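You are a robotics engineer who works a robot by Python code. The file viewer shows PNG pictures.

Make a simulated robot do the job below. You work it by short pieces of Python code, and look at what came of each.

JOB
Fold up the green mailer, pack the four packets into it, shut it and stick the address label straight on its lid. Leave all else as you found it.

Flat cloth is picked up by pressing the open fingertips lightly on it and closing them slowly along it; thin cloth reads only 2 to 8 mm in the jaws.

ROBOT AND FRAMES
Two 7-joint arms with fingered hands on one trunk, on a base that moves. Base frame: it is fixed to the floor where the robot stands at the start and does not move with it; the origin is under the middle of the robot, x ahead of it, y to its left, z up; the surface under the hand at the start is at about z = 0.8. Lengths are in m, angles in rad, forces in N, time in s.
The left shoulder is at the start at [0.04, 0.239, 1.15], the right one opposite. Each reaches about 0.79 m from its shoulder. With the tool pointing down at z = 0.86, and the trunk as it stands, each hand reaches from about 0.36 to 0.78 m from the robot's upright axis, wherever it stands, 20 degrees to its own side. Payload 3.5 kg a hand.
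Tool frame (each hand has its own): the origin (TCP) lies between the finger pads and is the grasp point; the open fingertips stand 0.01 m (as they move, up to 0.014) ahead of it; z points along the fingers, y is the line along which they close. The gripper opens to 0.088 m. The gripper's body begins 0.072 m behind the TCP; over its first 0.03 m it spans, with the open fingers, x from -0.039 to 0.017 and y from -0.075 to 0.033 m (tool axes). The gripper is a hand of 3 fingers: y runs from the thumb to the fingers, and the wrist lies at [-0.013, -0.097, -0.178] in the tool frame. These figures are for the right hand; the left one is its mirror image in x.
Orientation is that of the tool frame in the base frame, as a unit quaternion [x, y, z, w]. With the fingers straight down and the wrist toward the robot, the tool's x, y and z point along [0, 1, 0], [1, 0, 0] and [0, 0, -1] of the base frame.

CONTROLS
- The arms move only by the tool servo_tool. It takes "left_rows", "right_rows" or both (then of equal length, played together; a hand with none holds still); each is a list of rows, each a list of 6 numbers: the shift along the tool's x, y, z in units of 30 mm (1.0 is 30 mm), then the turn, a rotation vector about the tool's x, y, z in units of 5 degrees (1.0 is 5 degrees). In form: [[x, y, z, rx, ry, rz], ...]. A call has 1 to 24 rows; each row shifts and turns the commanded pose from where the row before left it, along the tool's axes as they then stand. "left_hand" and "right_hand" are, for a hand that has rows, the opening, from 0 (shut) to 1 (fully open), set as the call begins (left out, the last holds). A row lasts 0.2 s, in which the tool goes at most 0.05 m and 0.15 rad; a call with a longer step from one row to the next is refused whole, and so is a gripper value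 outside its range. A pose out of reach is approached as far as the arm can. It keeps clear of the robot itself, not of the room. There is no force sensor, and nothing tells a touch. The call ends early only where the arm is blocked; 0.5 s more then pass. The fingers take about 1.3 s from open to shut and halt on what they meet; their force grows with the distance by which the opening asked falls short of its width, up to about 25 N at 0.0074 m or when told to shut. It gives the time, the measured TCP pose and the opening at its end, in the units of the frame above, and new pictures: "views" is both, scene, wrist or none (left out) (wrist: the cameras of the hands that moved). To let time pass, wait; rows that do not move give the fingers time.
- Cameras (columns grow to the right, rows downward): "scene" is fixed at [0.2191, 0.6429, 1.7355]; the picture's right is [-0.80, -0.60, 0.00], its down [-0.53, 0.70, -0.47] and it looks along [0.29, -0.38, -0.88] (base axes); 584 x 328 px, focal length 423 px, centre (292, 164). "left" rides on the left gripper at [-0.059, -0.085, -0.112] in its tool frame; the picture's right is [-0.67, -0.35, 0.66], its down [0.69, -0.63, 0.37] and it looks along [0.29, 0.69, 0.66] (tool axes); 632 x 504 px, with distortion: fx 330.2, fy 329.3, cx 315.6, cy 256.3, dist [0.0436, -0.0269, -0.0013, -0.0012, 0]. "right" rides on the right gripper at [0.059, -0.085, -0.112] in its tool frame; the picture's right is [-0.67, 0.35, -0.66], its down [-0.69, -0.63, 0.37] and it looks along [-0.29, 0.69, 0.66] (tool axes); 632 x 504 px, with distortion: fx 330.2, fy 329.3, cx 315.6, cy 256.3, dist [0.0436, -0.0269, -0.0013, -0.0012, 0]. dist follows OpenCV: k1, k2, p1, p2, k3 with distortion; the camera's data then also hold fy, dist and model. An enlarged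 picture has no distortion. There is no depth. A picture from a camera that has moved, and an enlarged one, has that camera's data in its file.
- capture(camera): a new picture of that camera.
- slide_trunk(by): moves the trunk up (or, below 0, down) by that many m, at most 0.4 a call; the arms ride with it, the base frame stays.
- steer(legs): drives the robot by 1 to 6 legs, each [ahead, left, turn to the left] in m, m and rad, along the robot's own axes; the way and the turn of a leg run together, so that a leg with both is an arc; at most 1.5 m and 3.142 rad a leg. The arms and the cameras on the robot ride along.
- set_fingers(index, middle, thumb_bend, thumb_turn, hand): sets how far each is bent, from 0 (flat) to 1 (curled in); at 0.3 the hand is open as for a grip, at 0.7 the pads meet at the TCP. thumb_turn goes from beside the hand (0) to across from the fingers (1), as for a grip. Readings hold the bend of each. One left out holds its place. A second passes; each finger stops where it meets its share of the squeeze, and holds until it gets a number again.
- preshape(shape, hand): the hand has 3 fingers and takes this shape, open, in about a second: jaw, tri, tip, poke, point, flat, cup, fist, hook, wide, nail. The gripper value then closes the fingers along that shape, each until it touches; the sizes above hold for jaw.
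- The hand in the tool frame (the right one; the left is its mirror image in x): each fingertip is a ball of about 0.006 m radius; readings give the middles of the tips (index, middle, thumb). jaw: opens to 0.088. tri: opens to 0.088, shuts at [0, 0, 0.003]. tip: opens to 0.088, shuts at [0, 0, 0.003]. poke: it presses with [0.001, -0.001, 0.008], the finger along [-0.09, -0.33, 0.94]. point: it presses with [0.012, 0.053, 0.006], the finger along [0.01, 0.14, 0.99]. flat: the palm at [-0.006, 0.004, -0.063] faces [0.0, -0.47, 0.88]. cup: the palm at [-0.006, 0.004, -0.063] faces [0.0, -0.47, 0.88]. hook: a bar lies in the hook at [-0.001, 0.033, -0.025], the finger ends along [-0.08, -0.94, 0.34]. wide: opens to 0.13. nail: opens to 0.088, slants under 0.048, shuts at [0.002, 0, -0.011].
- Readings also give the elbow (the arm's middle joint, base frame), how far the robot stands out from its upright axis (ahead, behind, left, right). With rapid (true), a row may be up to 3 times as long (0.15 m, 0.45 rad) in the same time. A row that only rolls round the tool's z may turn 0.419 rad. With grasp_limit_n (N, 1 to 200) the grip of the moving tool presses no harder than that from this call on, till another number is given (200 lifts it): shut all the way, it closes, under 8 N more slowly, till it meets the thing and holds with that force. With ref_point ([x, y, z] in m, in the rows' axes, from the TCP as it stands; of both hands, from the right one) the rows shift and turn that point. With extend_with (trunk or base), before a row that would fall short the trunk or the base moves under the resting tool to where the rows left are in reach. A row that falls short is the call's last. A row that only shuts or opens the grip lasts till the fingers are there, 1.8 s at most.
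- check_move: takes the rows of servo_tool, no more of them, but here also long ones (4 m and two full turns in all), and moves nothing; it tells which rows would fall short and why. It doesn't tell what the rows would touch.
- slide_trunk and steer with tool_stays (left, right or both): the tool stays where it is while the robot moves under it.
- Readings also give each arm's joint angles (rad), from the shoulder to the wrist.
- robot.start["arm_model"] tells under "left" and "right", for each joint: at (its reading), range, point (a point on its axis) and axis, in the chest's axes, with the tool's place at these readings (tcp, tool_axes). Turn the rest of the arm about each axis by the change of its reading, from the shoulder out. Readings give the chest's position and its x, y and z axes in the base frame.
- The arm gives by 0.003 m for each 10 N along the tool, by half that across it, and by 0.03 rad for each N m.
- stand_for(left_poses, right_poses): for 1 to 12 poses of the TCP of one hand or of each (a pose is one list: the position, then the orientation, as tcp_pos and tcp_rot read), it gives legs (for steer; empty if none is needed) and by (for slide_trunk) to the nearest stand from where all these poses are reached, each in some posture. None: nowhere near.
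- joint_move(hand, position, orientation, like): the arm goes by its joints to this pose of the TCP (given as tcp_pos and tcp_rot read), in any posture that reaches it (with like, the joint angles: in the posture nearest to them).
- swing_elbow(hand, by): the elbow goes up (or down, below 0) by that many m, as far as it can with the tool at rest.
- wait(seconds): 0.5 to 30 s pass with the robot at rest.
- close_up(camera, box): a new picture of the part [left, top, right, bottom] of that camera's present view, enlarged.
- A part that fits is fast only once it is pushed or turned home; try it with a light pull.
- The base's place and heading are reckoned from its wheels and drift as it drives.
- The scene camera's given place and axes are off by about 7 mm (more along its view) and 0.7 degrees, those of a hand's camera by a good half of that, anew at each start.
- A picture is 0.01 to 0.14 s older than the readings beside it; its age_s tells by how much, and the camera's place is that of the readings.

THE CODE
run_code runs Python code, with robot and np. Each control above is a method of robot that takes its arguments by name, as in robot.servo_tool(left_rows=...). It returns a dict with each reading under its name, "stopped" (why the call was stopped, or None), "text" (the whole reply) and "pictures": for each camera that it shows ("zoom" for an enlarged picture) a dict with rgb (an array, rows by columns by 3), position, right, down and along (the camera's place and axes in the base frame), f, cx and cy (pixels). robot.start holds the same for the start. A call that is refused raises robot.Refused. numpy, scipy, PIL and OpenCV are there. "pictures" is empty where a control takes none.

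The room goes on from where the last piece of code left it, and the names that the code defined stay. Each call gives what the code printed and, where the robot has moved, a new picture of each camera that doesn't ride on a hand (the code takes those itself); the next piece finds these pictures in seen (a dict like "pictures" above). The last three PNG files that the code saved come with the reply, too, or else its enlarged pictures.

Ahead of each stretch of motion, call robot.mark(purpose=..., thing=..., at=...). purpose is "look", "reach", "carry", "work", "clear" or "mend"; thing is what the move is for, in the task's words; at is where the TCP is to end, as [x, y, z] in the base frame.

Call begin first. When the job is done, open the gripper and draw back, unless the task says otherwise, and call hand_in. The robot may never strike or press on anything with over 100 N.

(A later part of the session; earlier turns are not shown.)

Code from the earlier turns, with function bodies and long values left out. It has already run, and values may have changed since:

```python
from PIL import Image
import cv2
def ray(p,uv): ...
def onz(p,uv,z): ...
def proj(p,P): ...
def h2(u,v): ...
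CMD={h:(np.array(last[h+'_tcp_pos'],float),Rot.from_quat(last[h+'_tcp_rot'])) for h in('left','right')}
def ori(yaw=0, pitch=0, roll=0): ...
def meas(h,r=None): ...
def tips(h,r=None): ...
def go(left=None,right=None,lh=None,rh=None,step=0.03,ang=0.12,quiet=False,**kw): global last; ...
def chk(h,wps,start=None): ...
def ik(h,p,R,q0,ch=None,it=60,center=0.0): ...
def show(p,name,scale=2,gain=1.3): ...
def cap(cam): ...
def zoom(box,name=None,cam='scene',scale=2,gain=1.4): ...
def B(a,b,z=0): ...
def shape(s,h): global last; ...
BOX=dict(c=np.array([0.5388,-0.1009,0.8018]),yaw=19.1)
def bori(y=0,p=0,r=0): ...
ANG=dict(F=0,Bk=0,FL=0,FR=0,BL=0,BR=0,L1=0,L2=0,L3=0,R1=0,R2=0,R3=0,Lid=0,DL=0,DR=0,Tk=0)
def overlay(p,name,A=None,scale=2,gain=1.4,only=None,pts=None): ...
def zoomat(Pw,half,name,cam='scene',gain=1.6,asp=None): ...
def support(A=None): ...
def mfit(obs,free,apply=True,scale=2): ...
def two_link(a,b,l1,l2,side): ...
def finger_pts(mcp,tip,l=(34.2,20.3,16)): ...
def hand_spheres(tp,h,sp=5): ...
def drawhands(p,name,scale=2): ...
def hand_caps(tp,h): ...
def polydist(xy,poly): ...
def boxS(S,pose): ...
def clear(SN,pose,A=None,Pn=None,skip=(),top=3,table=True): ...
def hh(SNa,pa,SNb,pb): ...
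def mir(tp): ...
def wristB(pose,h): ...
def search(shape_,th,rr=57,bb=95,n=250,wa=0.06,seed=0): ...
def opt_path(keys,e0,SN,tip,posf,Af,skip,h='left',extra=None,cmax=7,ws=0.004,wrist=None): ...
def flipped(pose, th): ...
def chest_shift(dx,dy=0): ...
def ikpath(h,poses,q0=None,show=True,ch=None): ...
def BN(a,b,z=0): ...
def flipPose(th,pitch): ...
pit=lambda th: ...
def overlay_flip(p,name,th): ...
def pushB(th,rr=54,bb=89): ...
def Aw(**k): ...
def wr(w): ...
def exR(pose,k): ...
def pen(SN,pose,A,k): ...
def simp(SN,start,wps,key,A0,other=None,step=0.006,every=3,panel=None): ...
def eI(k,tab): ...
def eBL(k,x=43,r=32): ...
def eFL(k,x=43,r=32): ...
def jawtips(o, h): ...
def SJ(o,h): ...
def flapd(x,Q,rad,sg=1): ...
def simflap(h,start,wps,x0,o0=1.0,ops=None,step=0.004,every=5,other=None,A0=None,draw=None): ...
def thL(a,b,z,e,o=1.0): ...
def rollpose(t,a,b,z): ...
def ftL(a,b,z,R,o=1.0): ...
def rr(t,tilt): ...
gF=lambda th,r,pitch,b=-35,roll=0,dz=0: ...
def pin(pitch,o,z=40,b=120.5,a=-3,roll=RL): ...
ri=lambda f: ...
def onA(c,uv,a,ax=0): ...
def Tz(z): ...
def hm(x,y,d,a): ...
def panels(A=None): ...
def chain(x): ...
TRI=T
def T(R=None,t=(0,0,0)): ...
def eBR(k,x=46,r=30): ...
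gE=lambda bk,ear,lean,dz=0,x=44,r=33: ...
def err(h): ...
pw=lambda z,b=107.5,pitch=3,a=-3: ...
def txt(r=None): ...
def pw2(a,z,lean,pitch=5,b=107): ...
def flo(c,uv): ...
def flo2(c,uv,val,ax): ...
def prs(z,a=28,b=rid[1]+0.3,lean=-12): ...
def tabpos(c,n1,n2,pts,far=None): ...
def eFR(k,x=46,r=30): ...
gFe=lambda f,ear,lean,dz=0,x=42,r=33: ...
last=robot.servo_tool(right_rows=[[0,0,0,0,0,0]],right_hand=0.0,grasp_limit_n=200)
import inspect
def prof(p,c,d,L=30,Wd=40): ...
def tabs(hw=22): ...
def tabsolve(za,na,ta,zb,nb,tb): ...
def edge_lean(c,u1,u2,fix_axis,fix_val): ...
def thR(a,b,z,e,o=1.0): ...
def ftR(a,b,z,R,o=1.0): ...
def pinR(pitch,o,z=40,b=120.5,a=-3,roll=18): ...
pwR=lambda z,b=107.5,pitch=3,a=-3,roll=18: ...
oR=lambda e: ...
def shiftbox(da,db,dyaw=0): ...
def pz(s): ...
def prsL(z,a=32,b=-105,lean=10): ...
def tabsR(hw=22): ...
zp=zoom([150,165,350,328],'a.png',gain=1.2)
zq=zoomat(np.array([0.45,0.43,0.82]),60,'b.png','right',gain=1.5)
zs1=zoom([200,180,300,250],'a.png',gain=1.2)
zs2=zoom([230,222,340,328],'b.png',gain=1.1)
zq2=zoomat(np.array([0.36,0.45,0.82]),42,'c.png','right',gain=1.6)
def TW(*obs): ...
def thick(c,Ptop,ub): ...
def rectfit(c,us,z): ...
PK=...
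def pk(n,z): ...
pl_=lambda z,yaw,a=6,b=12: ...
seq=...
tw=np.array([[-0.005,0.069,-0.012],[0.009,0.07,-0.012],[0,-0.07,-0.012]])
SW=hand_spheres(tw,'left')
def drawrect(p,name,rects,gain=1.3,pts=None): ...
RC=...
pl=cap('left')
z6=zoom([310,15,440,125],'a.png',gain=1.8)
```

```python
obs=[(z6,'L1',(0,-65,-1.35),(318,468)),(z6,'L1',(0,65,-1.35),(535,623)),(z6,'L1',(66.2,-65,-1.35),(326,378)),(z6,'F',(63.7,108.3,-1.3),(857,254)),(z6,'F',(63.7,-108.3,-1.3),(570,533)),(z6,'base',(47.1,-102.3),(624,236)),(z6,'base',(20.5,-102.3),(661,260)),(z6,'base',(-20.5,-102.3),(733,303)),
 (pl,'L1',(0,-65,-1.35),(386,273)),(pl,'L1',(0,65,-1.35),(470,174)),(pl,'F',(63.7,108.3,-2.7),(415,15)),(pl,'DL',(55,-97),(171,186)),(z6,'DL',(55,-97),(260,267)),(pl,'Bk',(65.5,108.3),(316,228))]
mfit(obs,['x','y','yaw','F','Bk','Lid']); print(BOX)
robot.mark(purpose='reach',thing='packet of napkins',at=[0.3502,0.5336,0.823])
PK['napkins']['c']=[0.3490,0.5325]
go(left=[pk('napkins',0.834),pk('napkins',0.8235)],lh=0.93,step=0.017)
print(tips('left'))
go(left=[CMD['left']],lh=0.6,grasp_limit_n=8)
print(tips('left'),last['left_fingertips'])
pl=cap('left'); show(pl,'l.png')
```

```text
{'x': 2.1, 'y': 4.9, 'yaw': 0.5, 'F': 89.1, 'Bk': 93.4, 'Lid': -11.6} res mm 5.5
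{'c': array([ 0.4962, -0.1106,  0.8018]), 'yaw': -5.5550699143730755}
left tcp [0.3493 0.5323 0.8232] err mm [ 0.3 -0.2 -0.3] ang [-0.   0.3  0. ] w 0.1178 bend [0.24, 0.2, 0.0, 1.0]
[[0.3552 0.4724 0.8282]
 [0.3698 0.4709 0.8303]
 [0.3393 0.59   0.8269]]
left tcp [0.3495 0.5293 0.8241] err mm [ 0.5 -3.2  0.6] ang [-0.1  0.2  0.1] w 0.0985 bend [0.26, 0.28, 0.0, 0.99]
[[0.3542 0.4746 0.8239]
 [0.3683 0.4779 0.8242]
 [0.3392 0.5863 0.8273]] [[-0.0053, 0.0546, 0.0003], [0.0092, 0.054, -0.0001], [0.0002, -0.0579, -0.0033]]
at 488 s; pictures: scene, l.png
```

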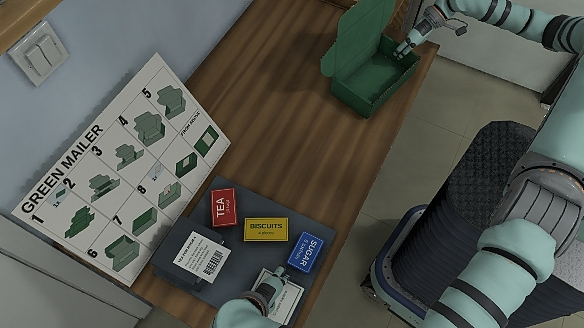

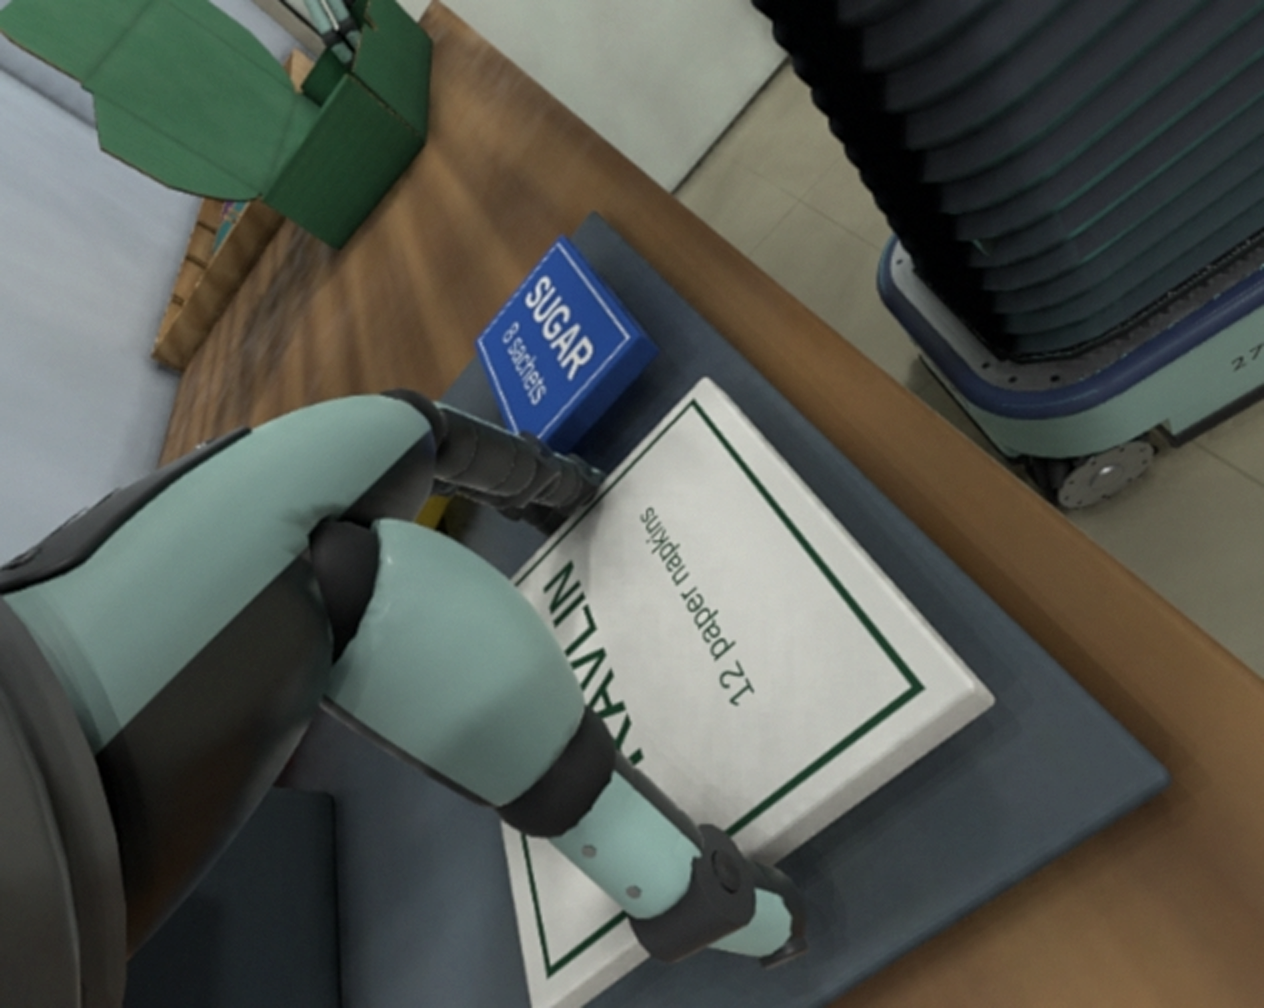

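```python
ANG.update(Bk=88.5,Lid=-5.5)
robot.mark(purpose='carry',thing='packet of napkins into the mailer',at=[float(v) for v in B(6,8,6)])
go(left=[pk('napkins',0.832)+(0.005,),pk('napkins',0.86)+(0.015,),(np.array([0.365,0.47,0.895]),ori(-81),0.03),(B(-25,180,98),bori(-88),0.04),(B(-8,60,96),bori(-90),0.035),(B(4,8,78),bori(-90),0.022)],ang=0.1)
print(last['left_fingertips'])
pl=cap('left'); overlay(pl,'l.png',gain=1.6)
z6=zoom([310,15,440,125],'a.png',gain=1.5)
pr=cap('right'); show(pr,'r.png')
```

```text
left tcp [ 0.5034 -0.1025  0.8802] err mm [2.4 0.6 0.4] ang [0.1 0.1 0.1] w 0.0786 bend [0.35, 0.34, 0.33, 0.98]
[[-0.005, 0.0456, 0.0026], [0.0095, 0.0445, 0.0045], [0.0005, -0.0463, 0.0029]]
at 495 s; pictures: scene, l.png, a.png, r.png
```

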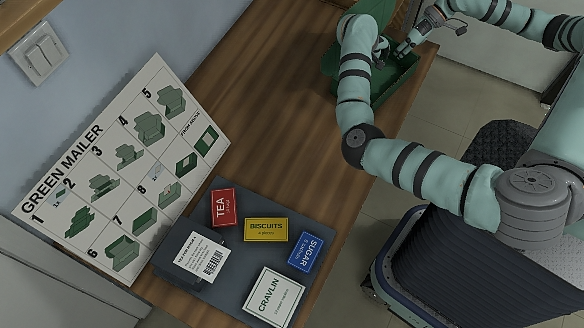

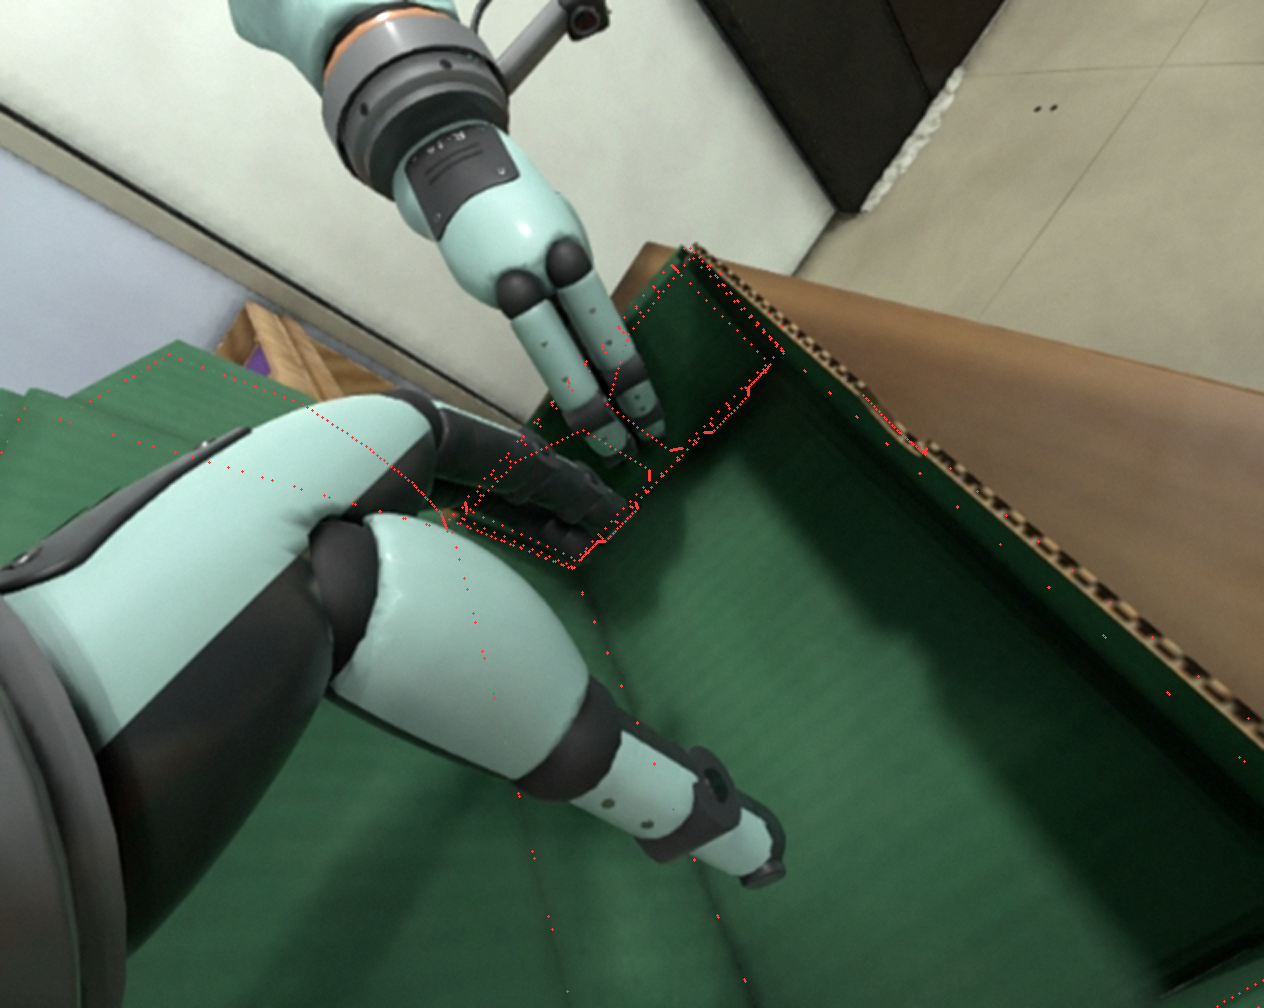

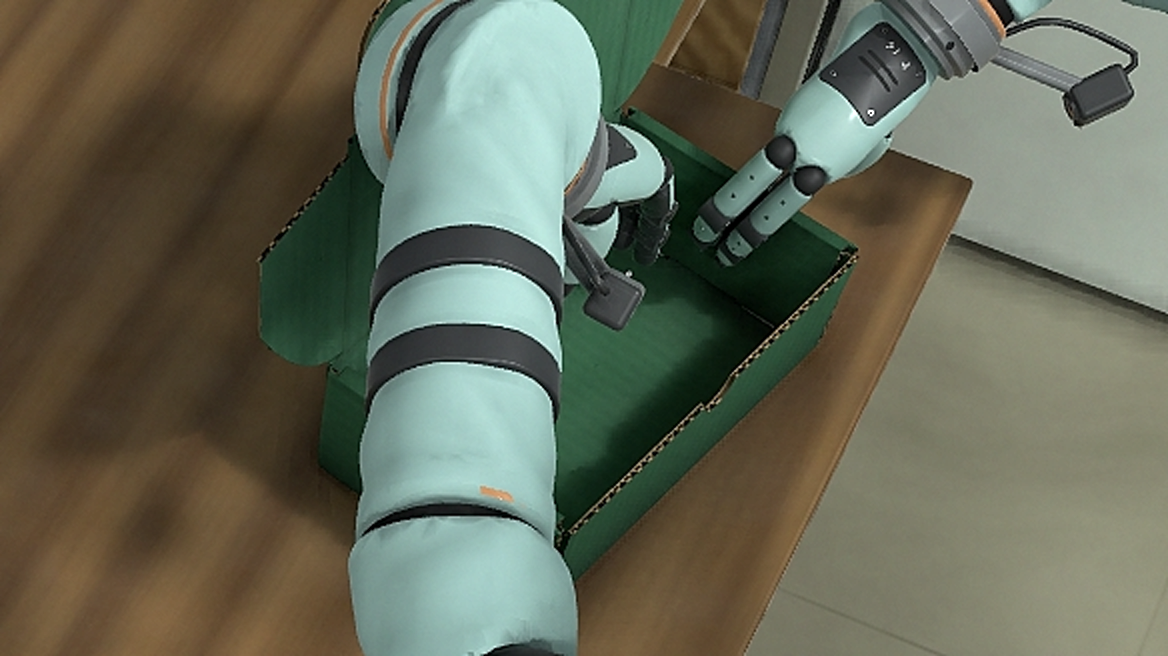

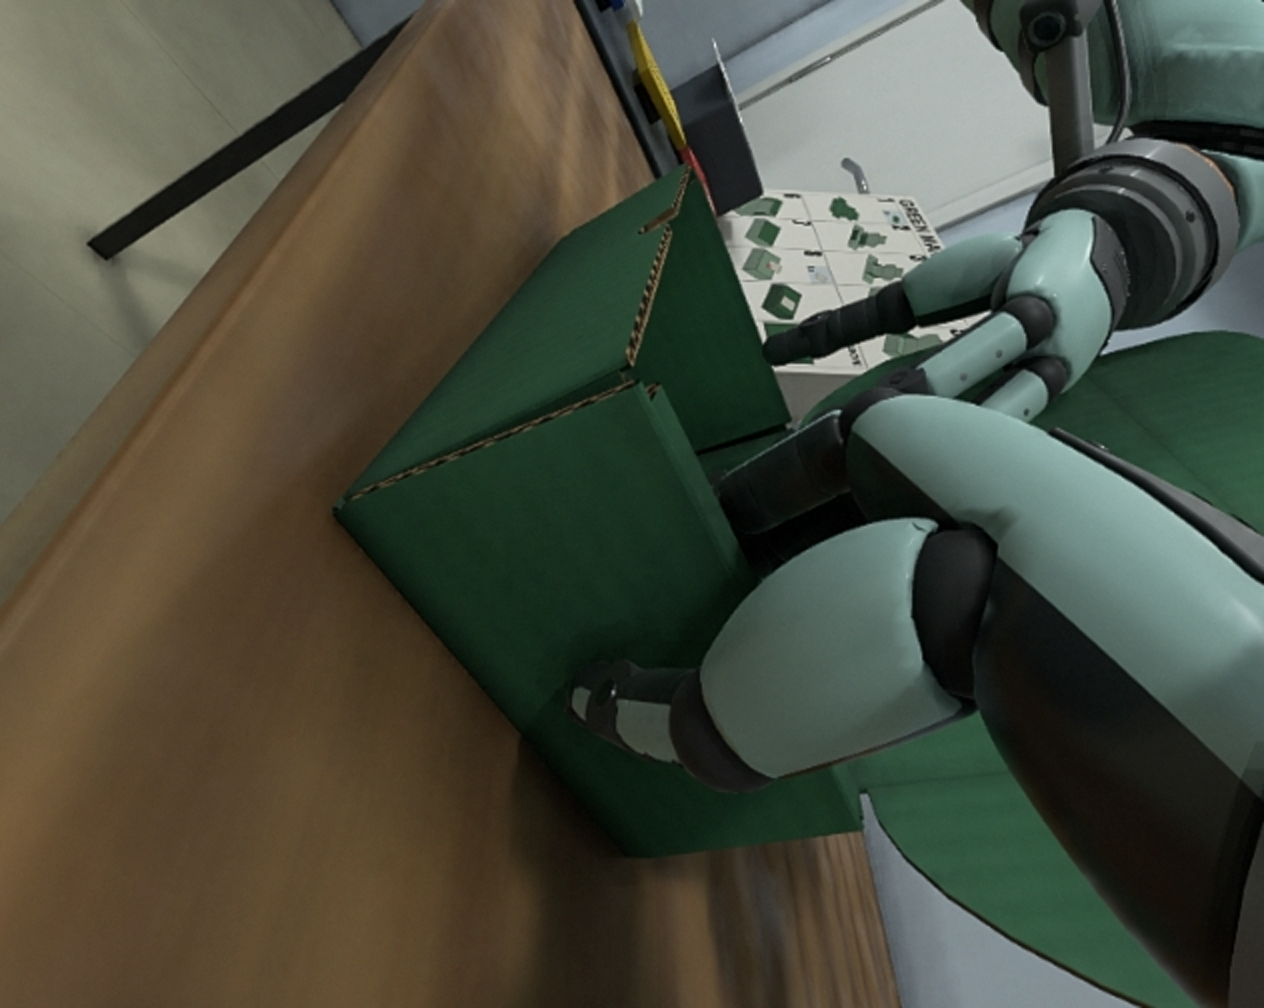

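```python
zs2=zoom([230,222,340,328],'b.png',gain=1.1)
robot.mark(purpose='mend',thing='packet of napkins: grip again',at=[0.349,0.5325,0.821])
pkn=lambda z:(np.array([0.3490,0.5325,z]),ori(-79.7,1.7))
go(left=[(B(-8,50,100),bori(-90),0.03),(B(-25,180,105),bori(-88),0.045),(np.array([0.365,0.47,0.895]),ori(-81),0.045),pkn(0.85)+(0.03,)],lh=0.97,ang=0.1)
pl=cap('left'); drawrect(pl,'l.png',RC.values())
print(last['left_fingertips'])
```

```text
left tcp [0.3498 0.5317 0.852 ] err mm [ 0.8 -0.8  2. ] ang [-0.   0.   0.1] w 0.126 bend [0.15, 0.17, 0.0, 1.0]
[[-0.0053, 0.0678, -0.011], [0.0091, 0.0685, -0.0091], [-0.0009, -0.069, -0.0108]]
at 499 s; pictures: scene, b.png, l.png
```

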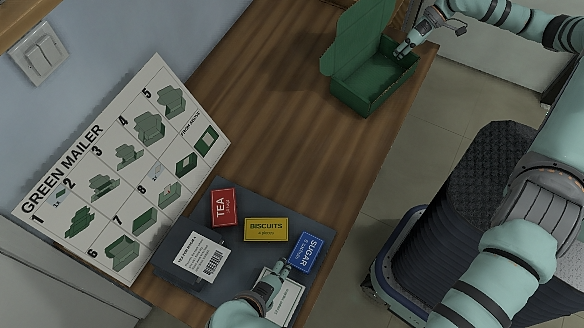

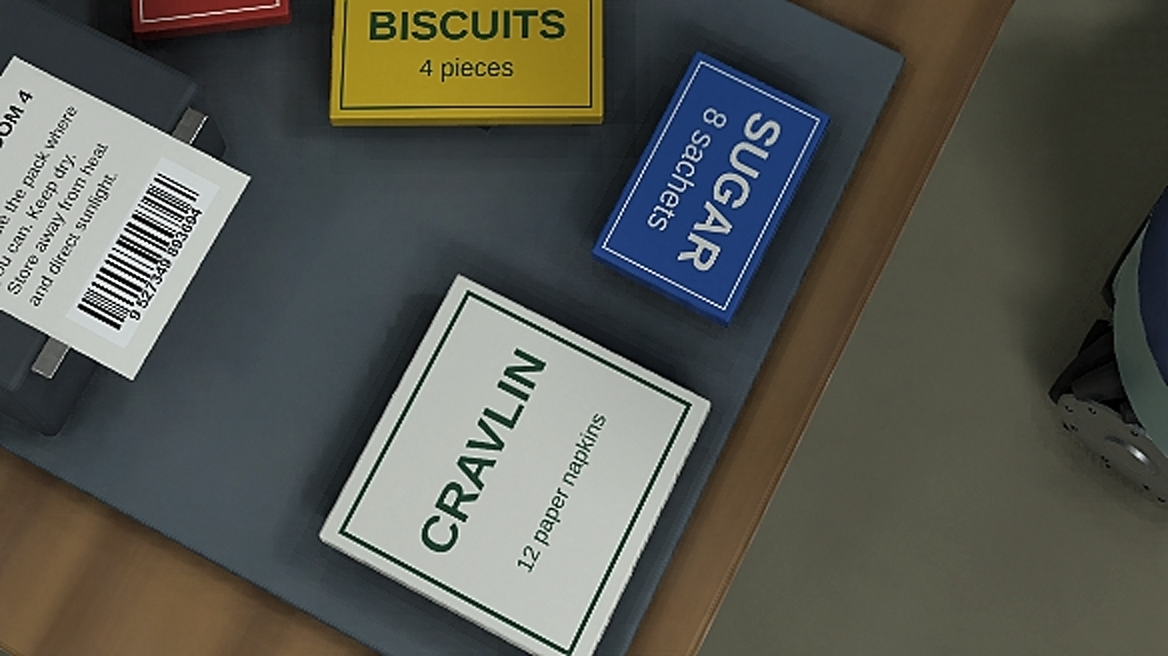

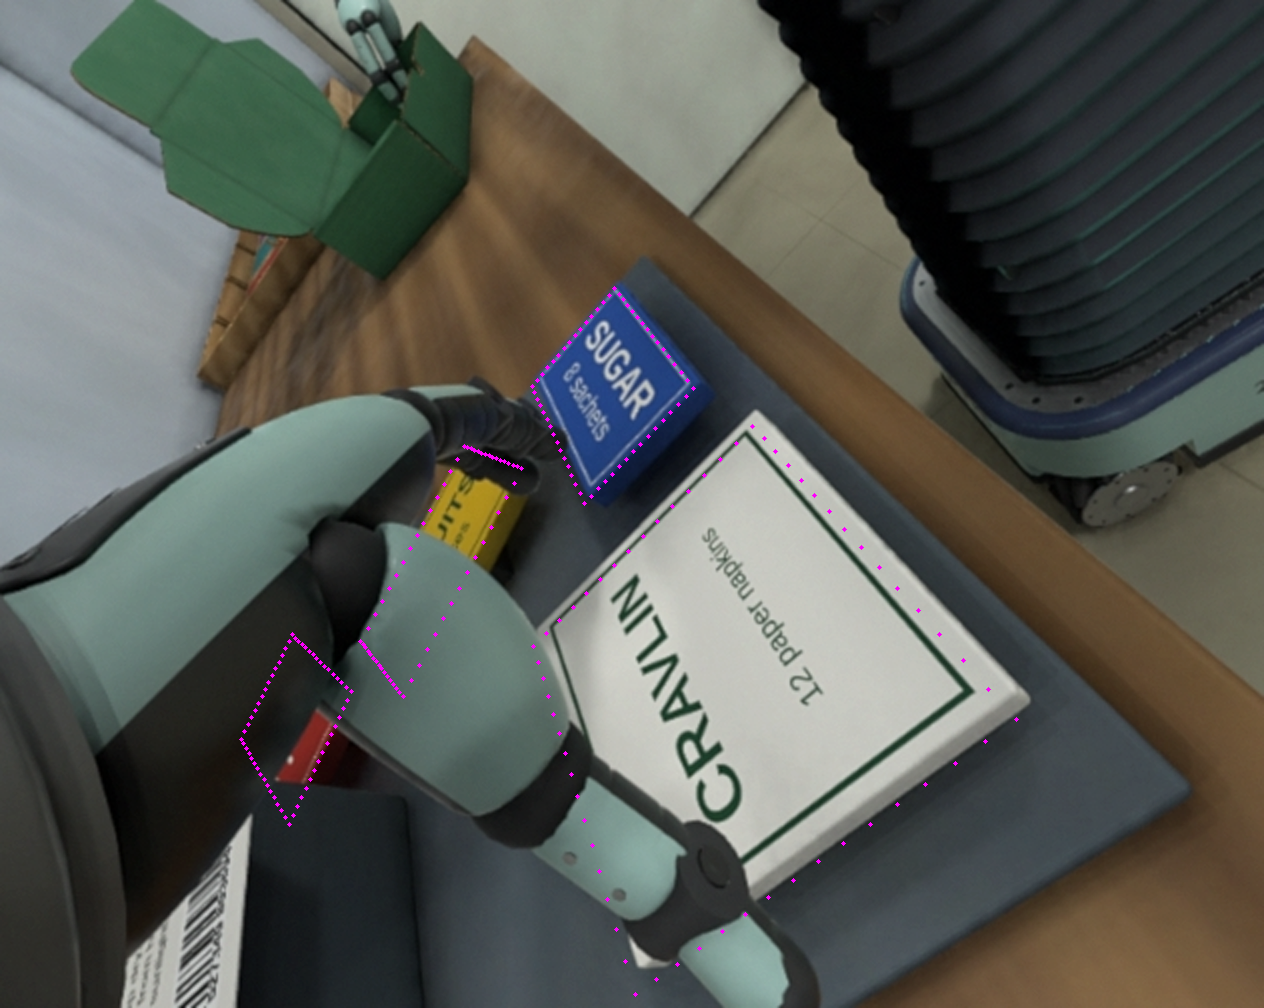

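```python
zn=zoom([255,185,535,495],'a.png','left',gain=1.3)
print(rectfit(zs2,[(320,535),(459,274),(711,402)],0.829))
for z in (0.825,0.827,0.829,0.831): print(z,{k:np.round(v,4) for k,v in rectfit(pl,[(640,958),(756,410),(1018,693)][::-1][:1]+[(756,410)]+[(537,628)],z).items()})
print(TW((zs2,(711,402)),(pl,(756,410))),TW((zs2,(727,316)),(pl,(697,385))),TW((zs2,(831,119)),(pl,(619,285))),TW((zs2,(320,535)),(pl,(636,958))))
```

```text
{'c': array([0.3498, 0.5308]), 'l1': np.float64(0.099091070096372), 'h1': np.float64(-79.55271346939507), 'l2': np.float64(0.0990680332954682), 'h2': np.float64(-169.74232665572657)}
0.825 {'c': array([0.3497, 0.5267]), 'l1': np.float64(0.102), 'h1': np.float64(-79.9079), 'l2': np.float64(0.1016), 'h2': np.float64(9.6121)}
0.827 {'c': array([0.3486, 0.5279]), 'l1': np.float64(0.1005), 'h1': np.float64(-79.9079), 'l2': np.float64(0.1001), 'h2': np.float64(9.6121)}
0.829 {'c': array([0.3475, 0.5291]), 'l1': np.float64(0.099), 'h1': np.float64(-79.9079), 'l2': np.float64(0.0986), 'h2': np.float64(9.6121)}
0.831 {'c': array([0.3464, 0.5303]), 'l1': np.float64(0.0975), 'h1': np.float64(-79.9079), 'l2': np.float64(0.0971), 'h2': np.float64(9.6121)}
(array([0.3086, 0.4732, 0.8299]), array([1.3, 1.3])) (array([0.322 , 0.4454, 0.828 ]), array([1.2, 1.2])) (array([0.3342, 0.3647, 0.8284]), array([0.7, 0.7])) (array([0.3895, 0.5864, 0.8275]), array([1.9, 1.9]))
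at 499 s; pictures: a.png
```

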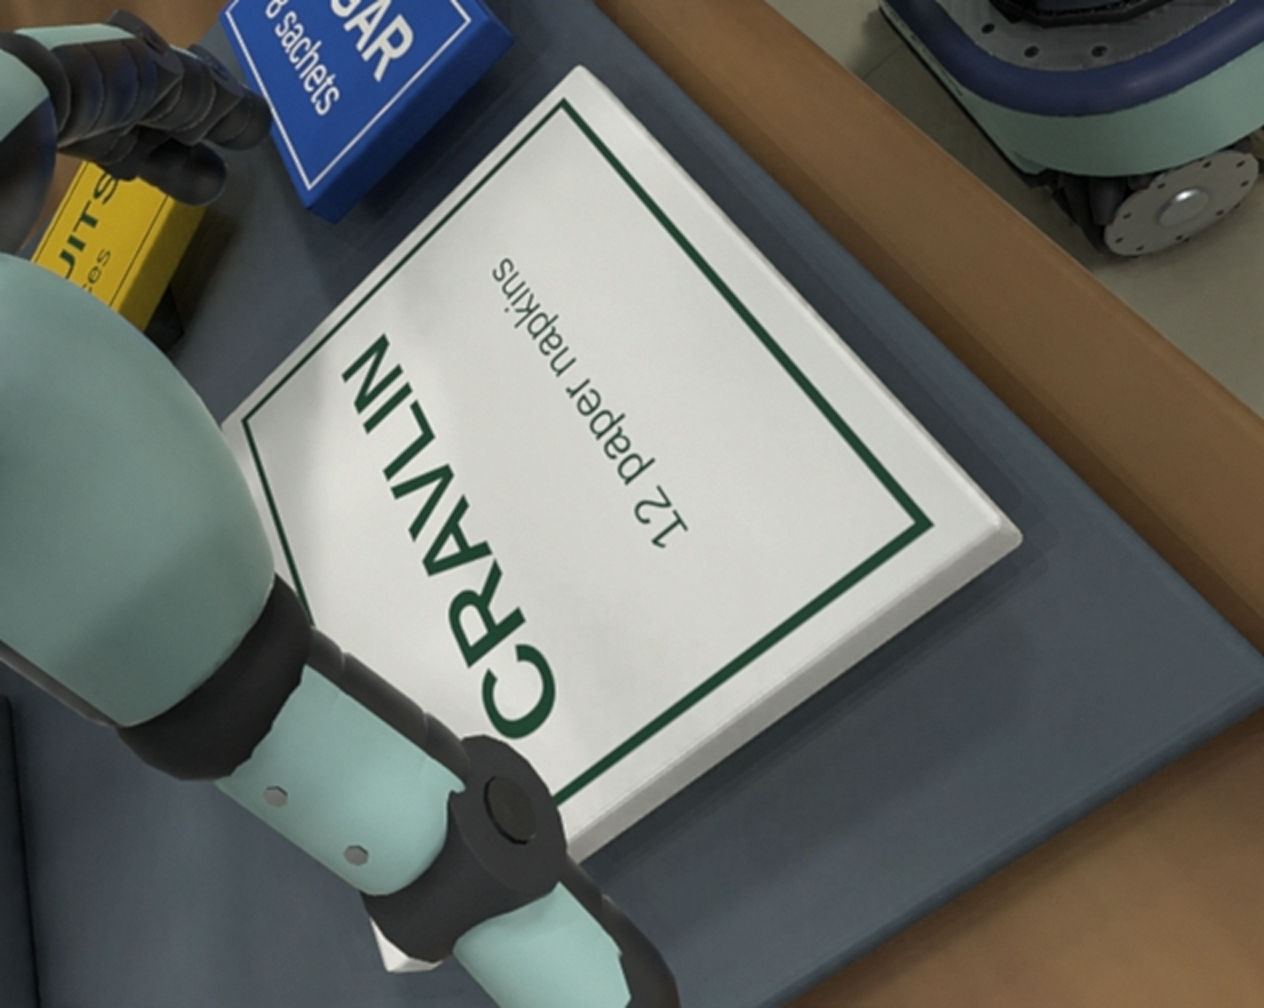

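```python
pkn=lambda z:(np.array([0.3475,0.5292,z]),ori(-79.7,1.7))
go(left=[pkn(0.83),pkn(0.8195)],lh=0.92,step=0.012,quiet=True)
go(left=[CMD['left']]*5,lh=0.66,grasp_limit_n=8)
print(tips('left'),last['left_fingertips'])
zn=zoom([255,185,535,495],'a.png','left',gain=1.3)
zq=zoomat(np.array([0.35,0.53,0.83]),30,'c.png','right',gain=1.6)
robot.mark(purpose='carry',thing='packet of napkins into the mailer',at=[float(v) for v in B(6,8,6)])
go(left=[pkn(0.8275)],step=0.003)
print(tips('left'),last['left_fingertips'])
zn2=zoom([255,185,535,495],'b.png','left',gain=1.3)
```

```text
left tcp [0.3466 0.5282 0.8217] err mm [-0.9 -1.   2.2] ang [0.1 0.  0. ] w 0.0955 bend [0.26, 0.29, 0.06, 0.97]
[[0.3515 0.4736 0.8231]
 [0.3644 0.479  0.8215]
 [0.3361 0.5831 0.8224]] [[-0.005, 0.0546, 0.0001], [0.0087, 0.0516, 0.0016], [-0.0005, -0.0559, -0.0023]]
left tcp [0.3456 0.5287 0.828 ] err mm [-1.9 -0.5  0.5] ang [0.2 0.1 0.1] w 0.0938 bend [0.26, 0.29, 0.11, 0.97]
[[0.3506 0.4741 0.8293]
 [0.364  0.4792 0.826 ]
 [0.3358 0.5848 0.8291]] [[-0.005, 0.0546, 0.0001], [0.0091, 0.0519, 0.0034], [0.0005, -0.0569, -0.0026]]
at 503 s; pictures: scene, a.png, c.png, b.png
```

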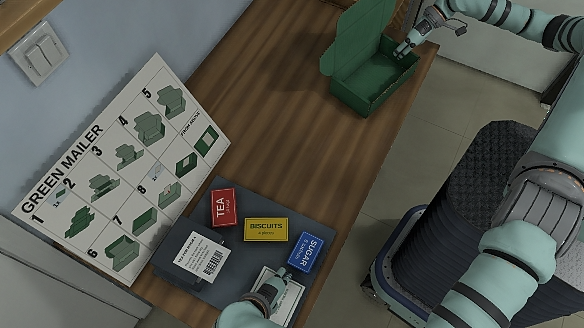

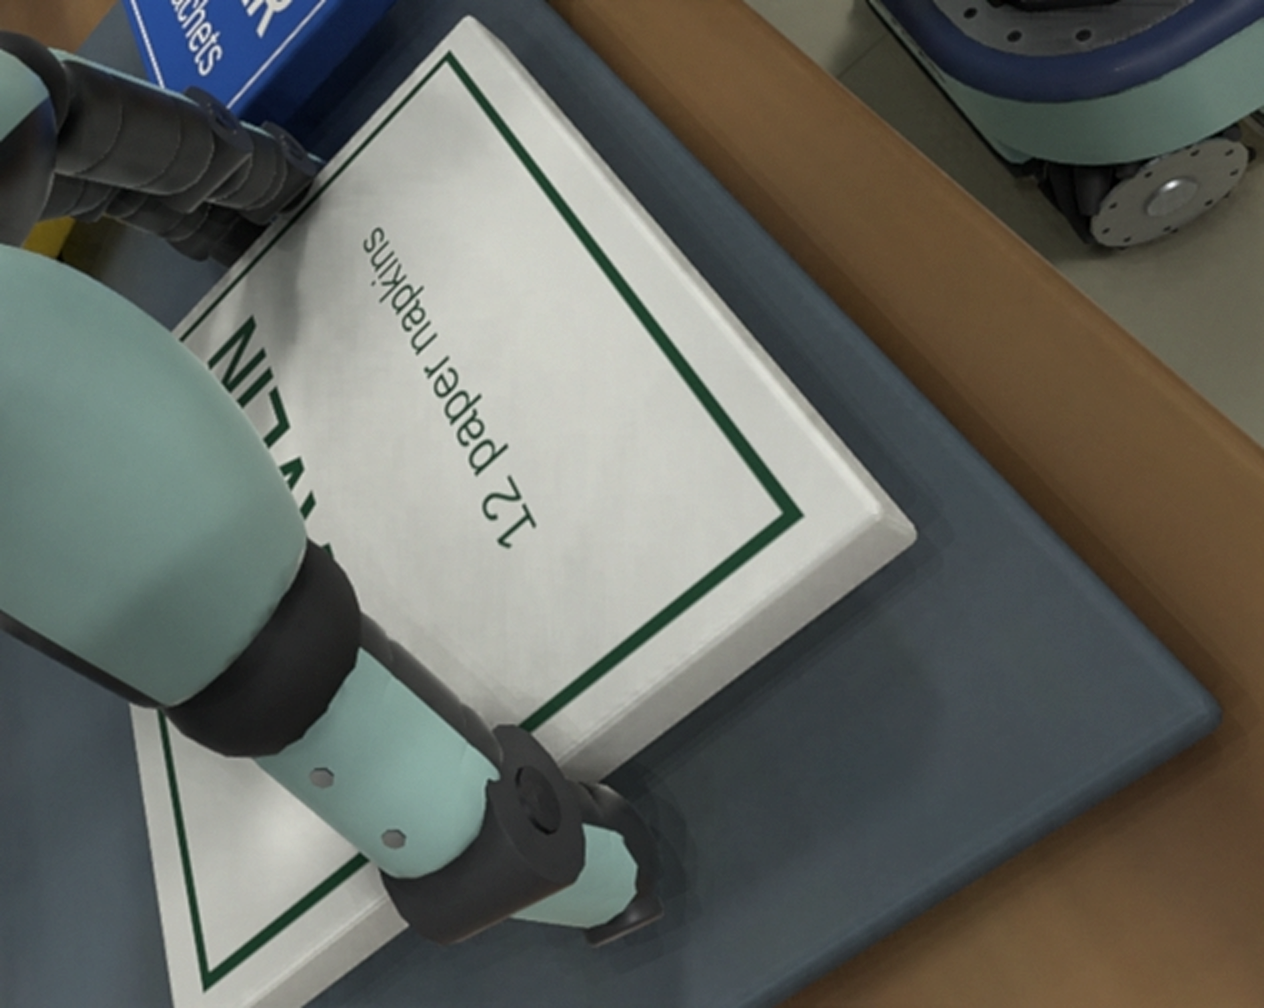

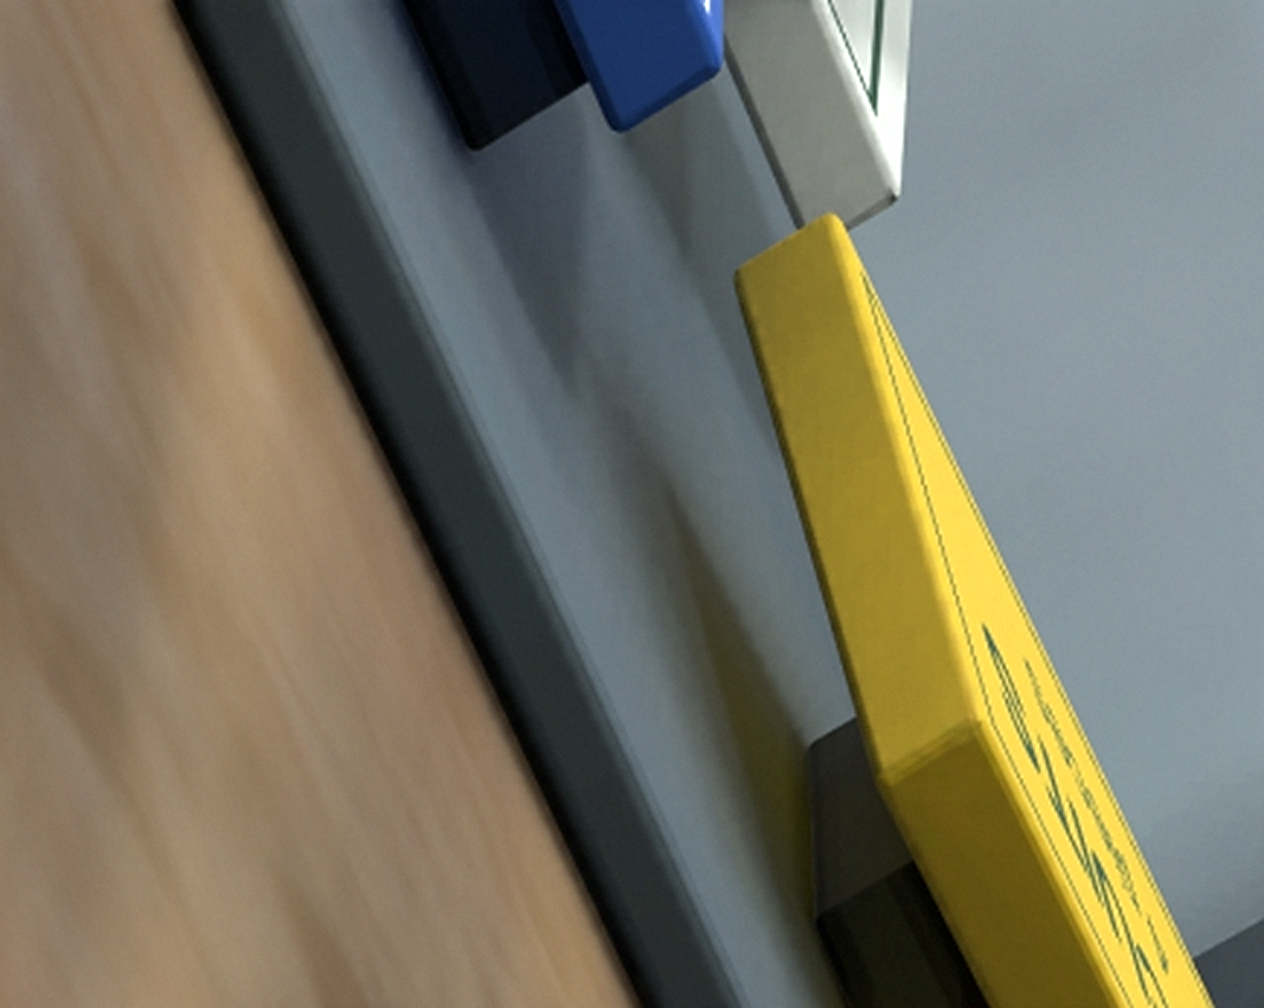

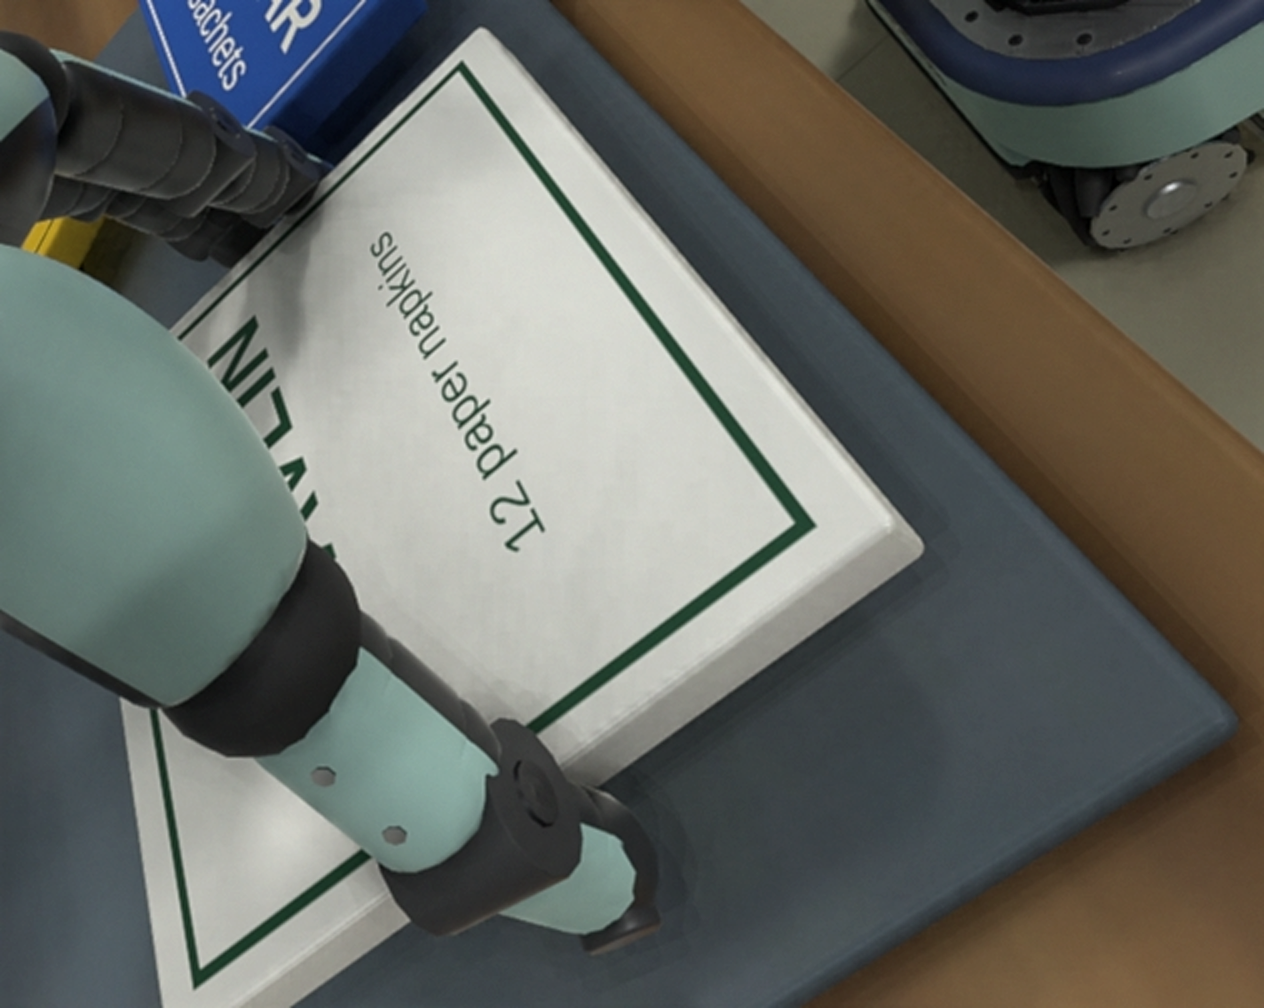

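```python
go(left=[pkn(0.843)],step=0.005)
print(last['left_fingertips'])
zn3=zoom([255,185,535,495],'a.png','left',gain=1.3)
zq=zoomat(np.array([0.31,0.53,0.85]),50,'c.png','right',gain=1.6)
print(last['t'] if 't' in last else '')
```

```text
left tcp [0.3467 0.5274 0.8433] err mm [-0.8 -1.8  0.3] ang [0.2 0.1 0.1] w 0.0938 bend [0.26, 0.28, 0.11, 0.97]
[[-0.005, 0.0546, 0.0001], [0.0091, 0.0519, 0.0034], [0.0005, -0.0569, -0.0026]]
504.6
at 505 s; pictures: scene, a.png, c.png
```

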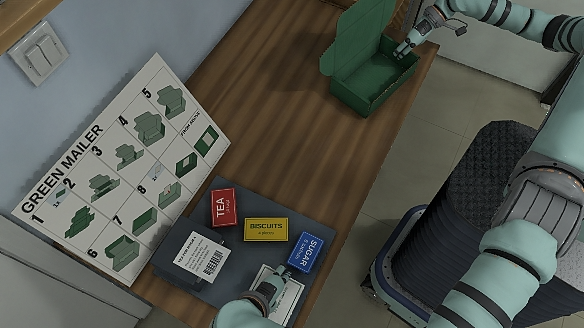

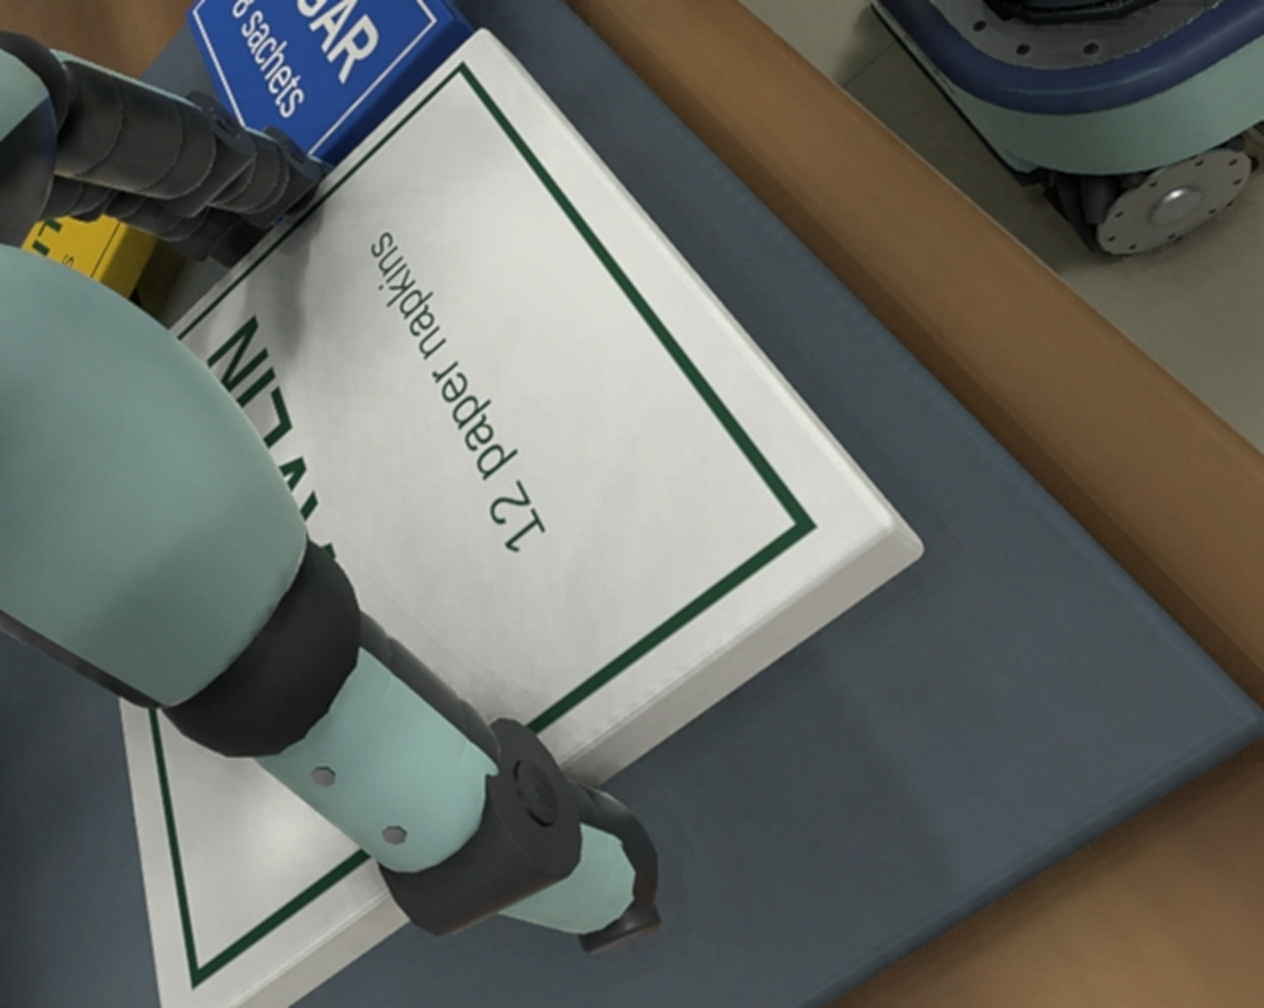

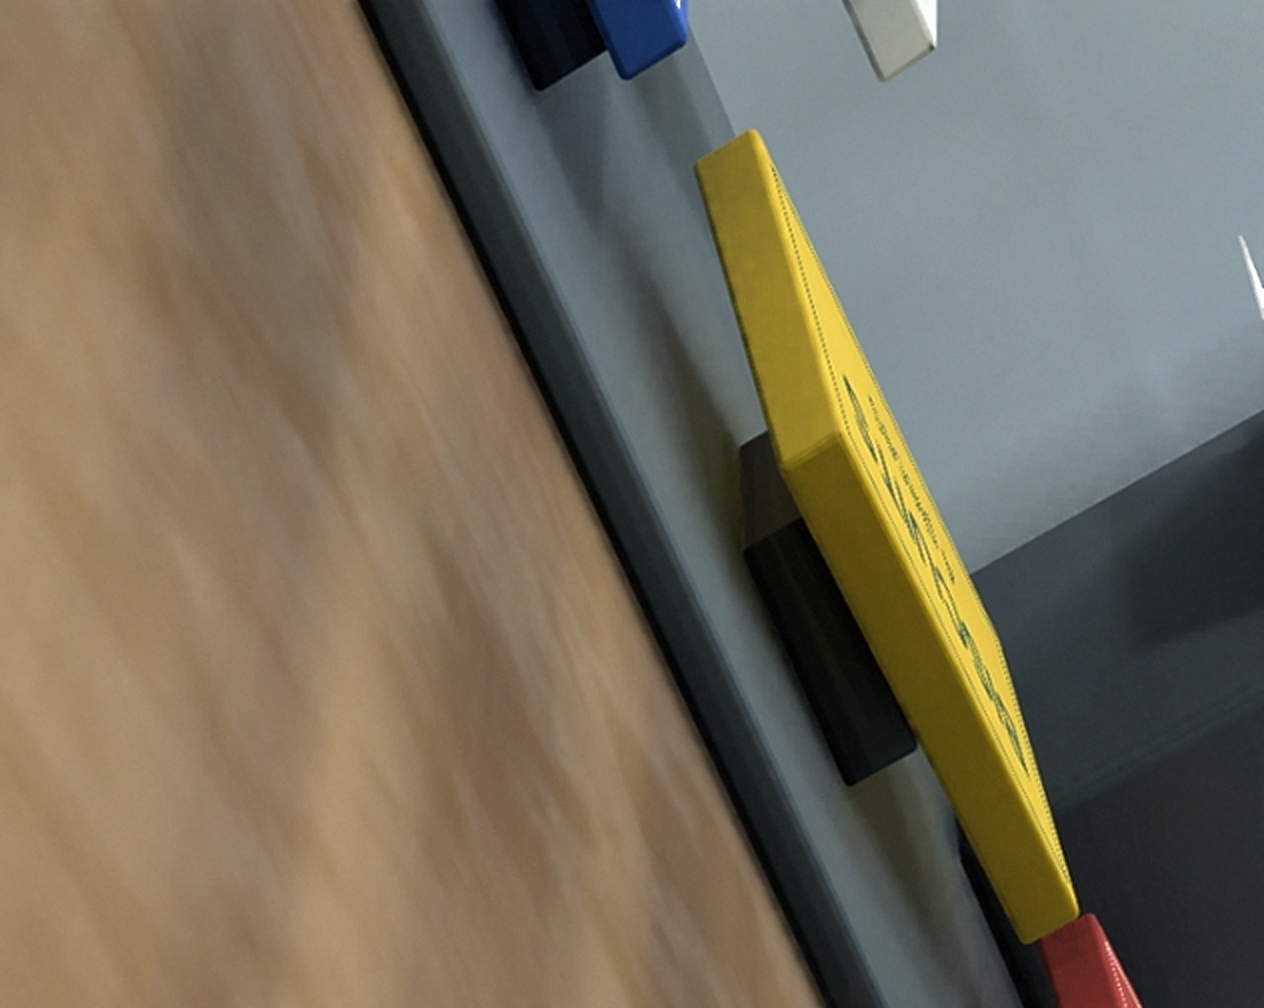

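```python
oN=bori(-90,1.7)
go(left=[pkn(0.865)+(0.015,),(np.array([0.365,0.47,0.895]),ori(-81,1.7),0.028),(B(-25,180,100),bori(-88,1.7),0.035),(B(-8,60,98),oN,0.03),(B(3,8,80),oN,0.02)],ang=0.1)
pl=cap('left'); overlay(pl,'l.png',gain=1.6)
pr=cap('right'); overlay(pr,'r.png')
```

```text
left tcp [ 0.5029 -0.1051  0.8806] err mm [ 2.9 -2.1 -1.2] ang [0.2 0.1 0.2] w 0.0926 bend [0.27, 0.28, 0.16, 0.97]
at 511 s; pictures: scene, l.png, r.png
```

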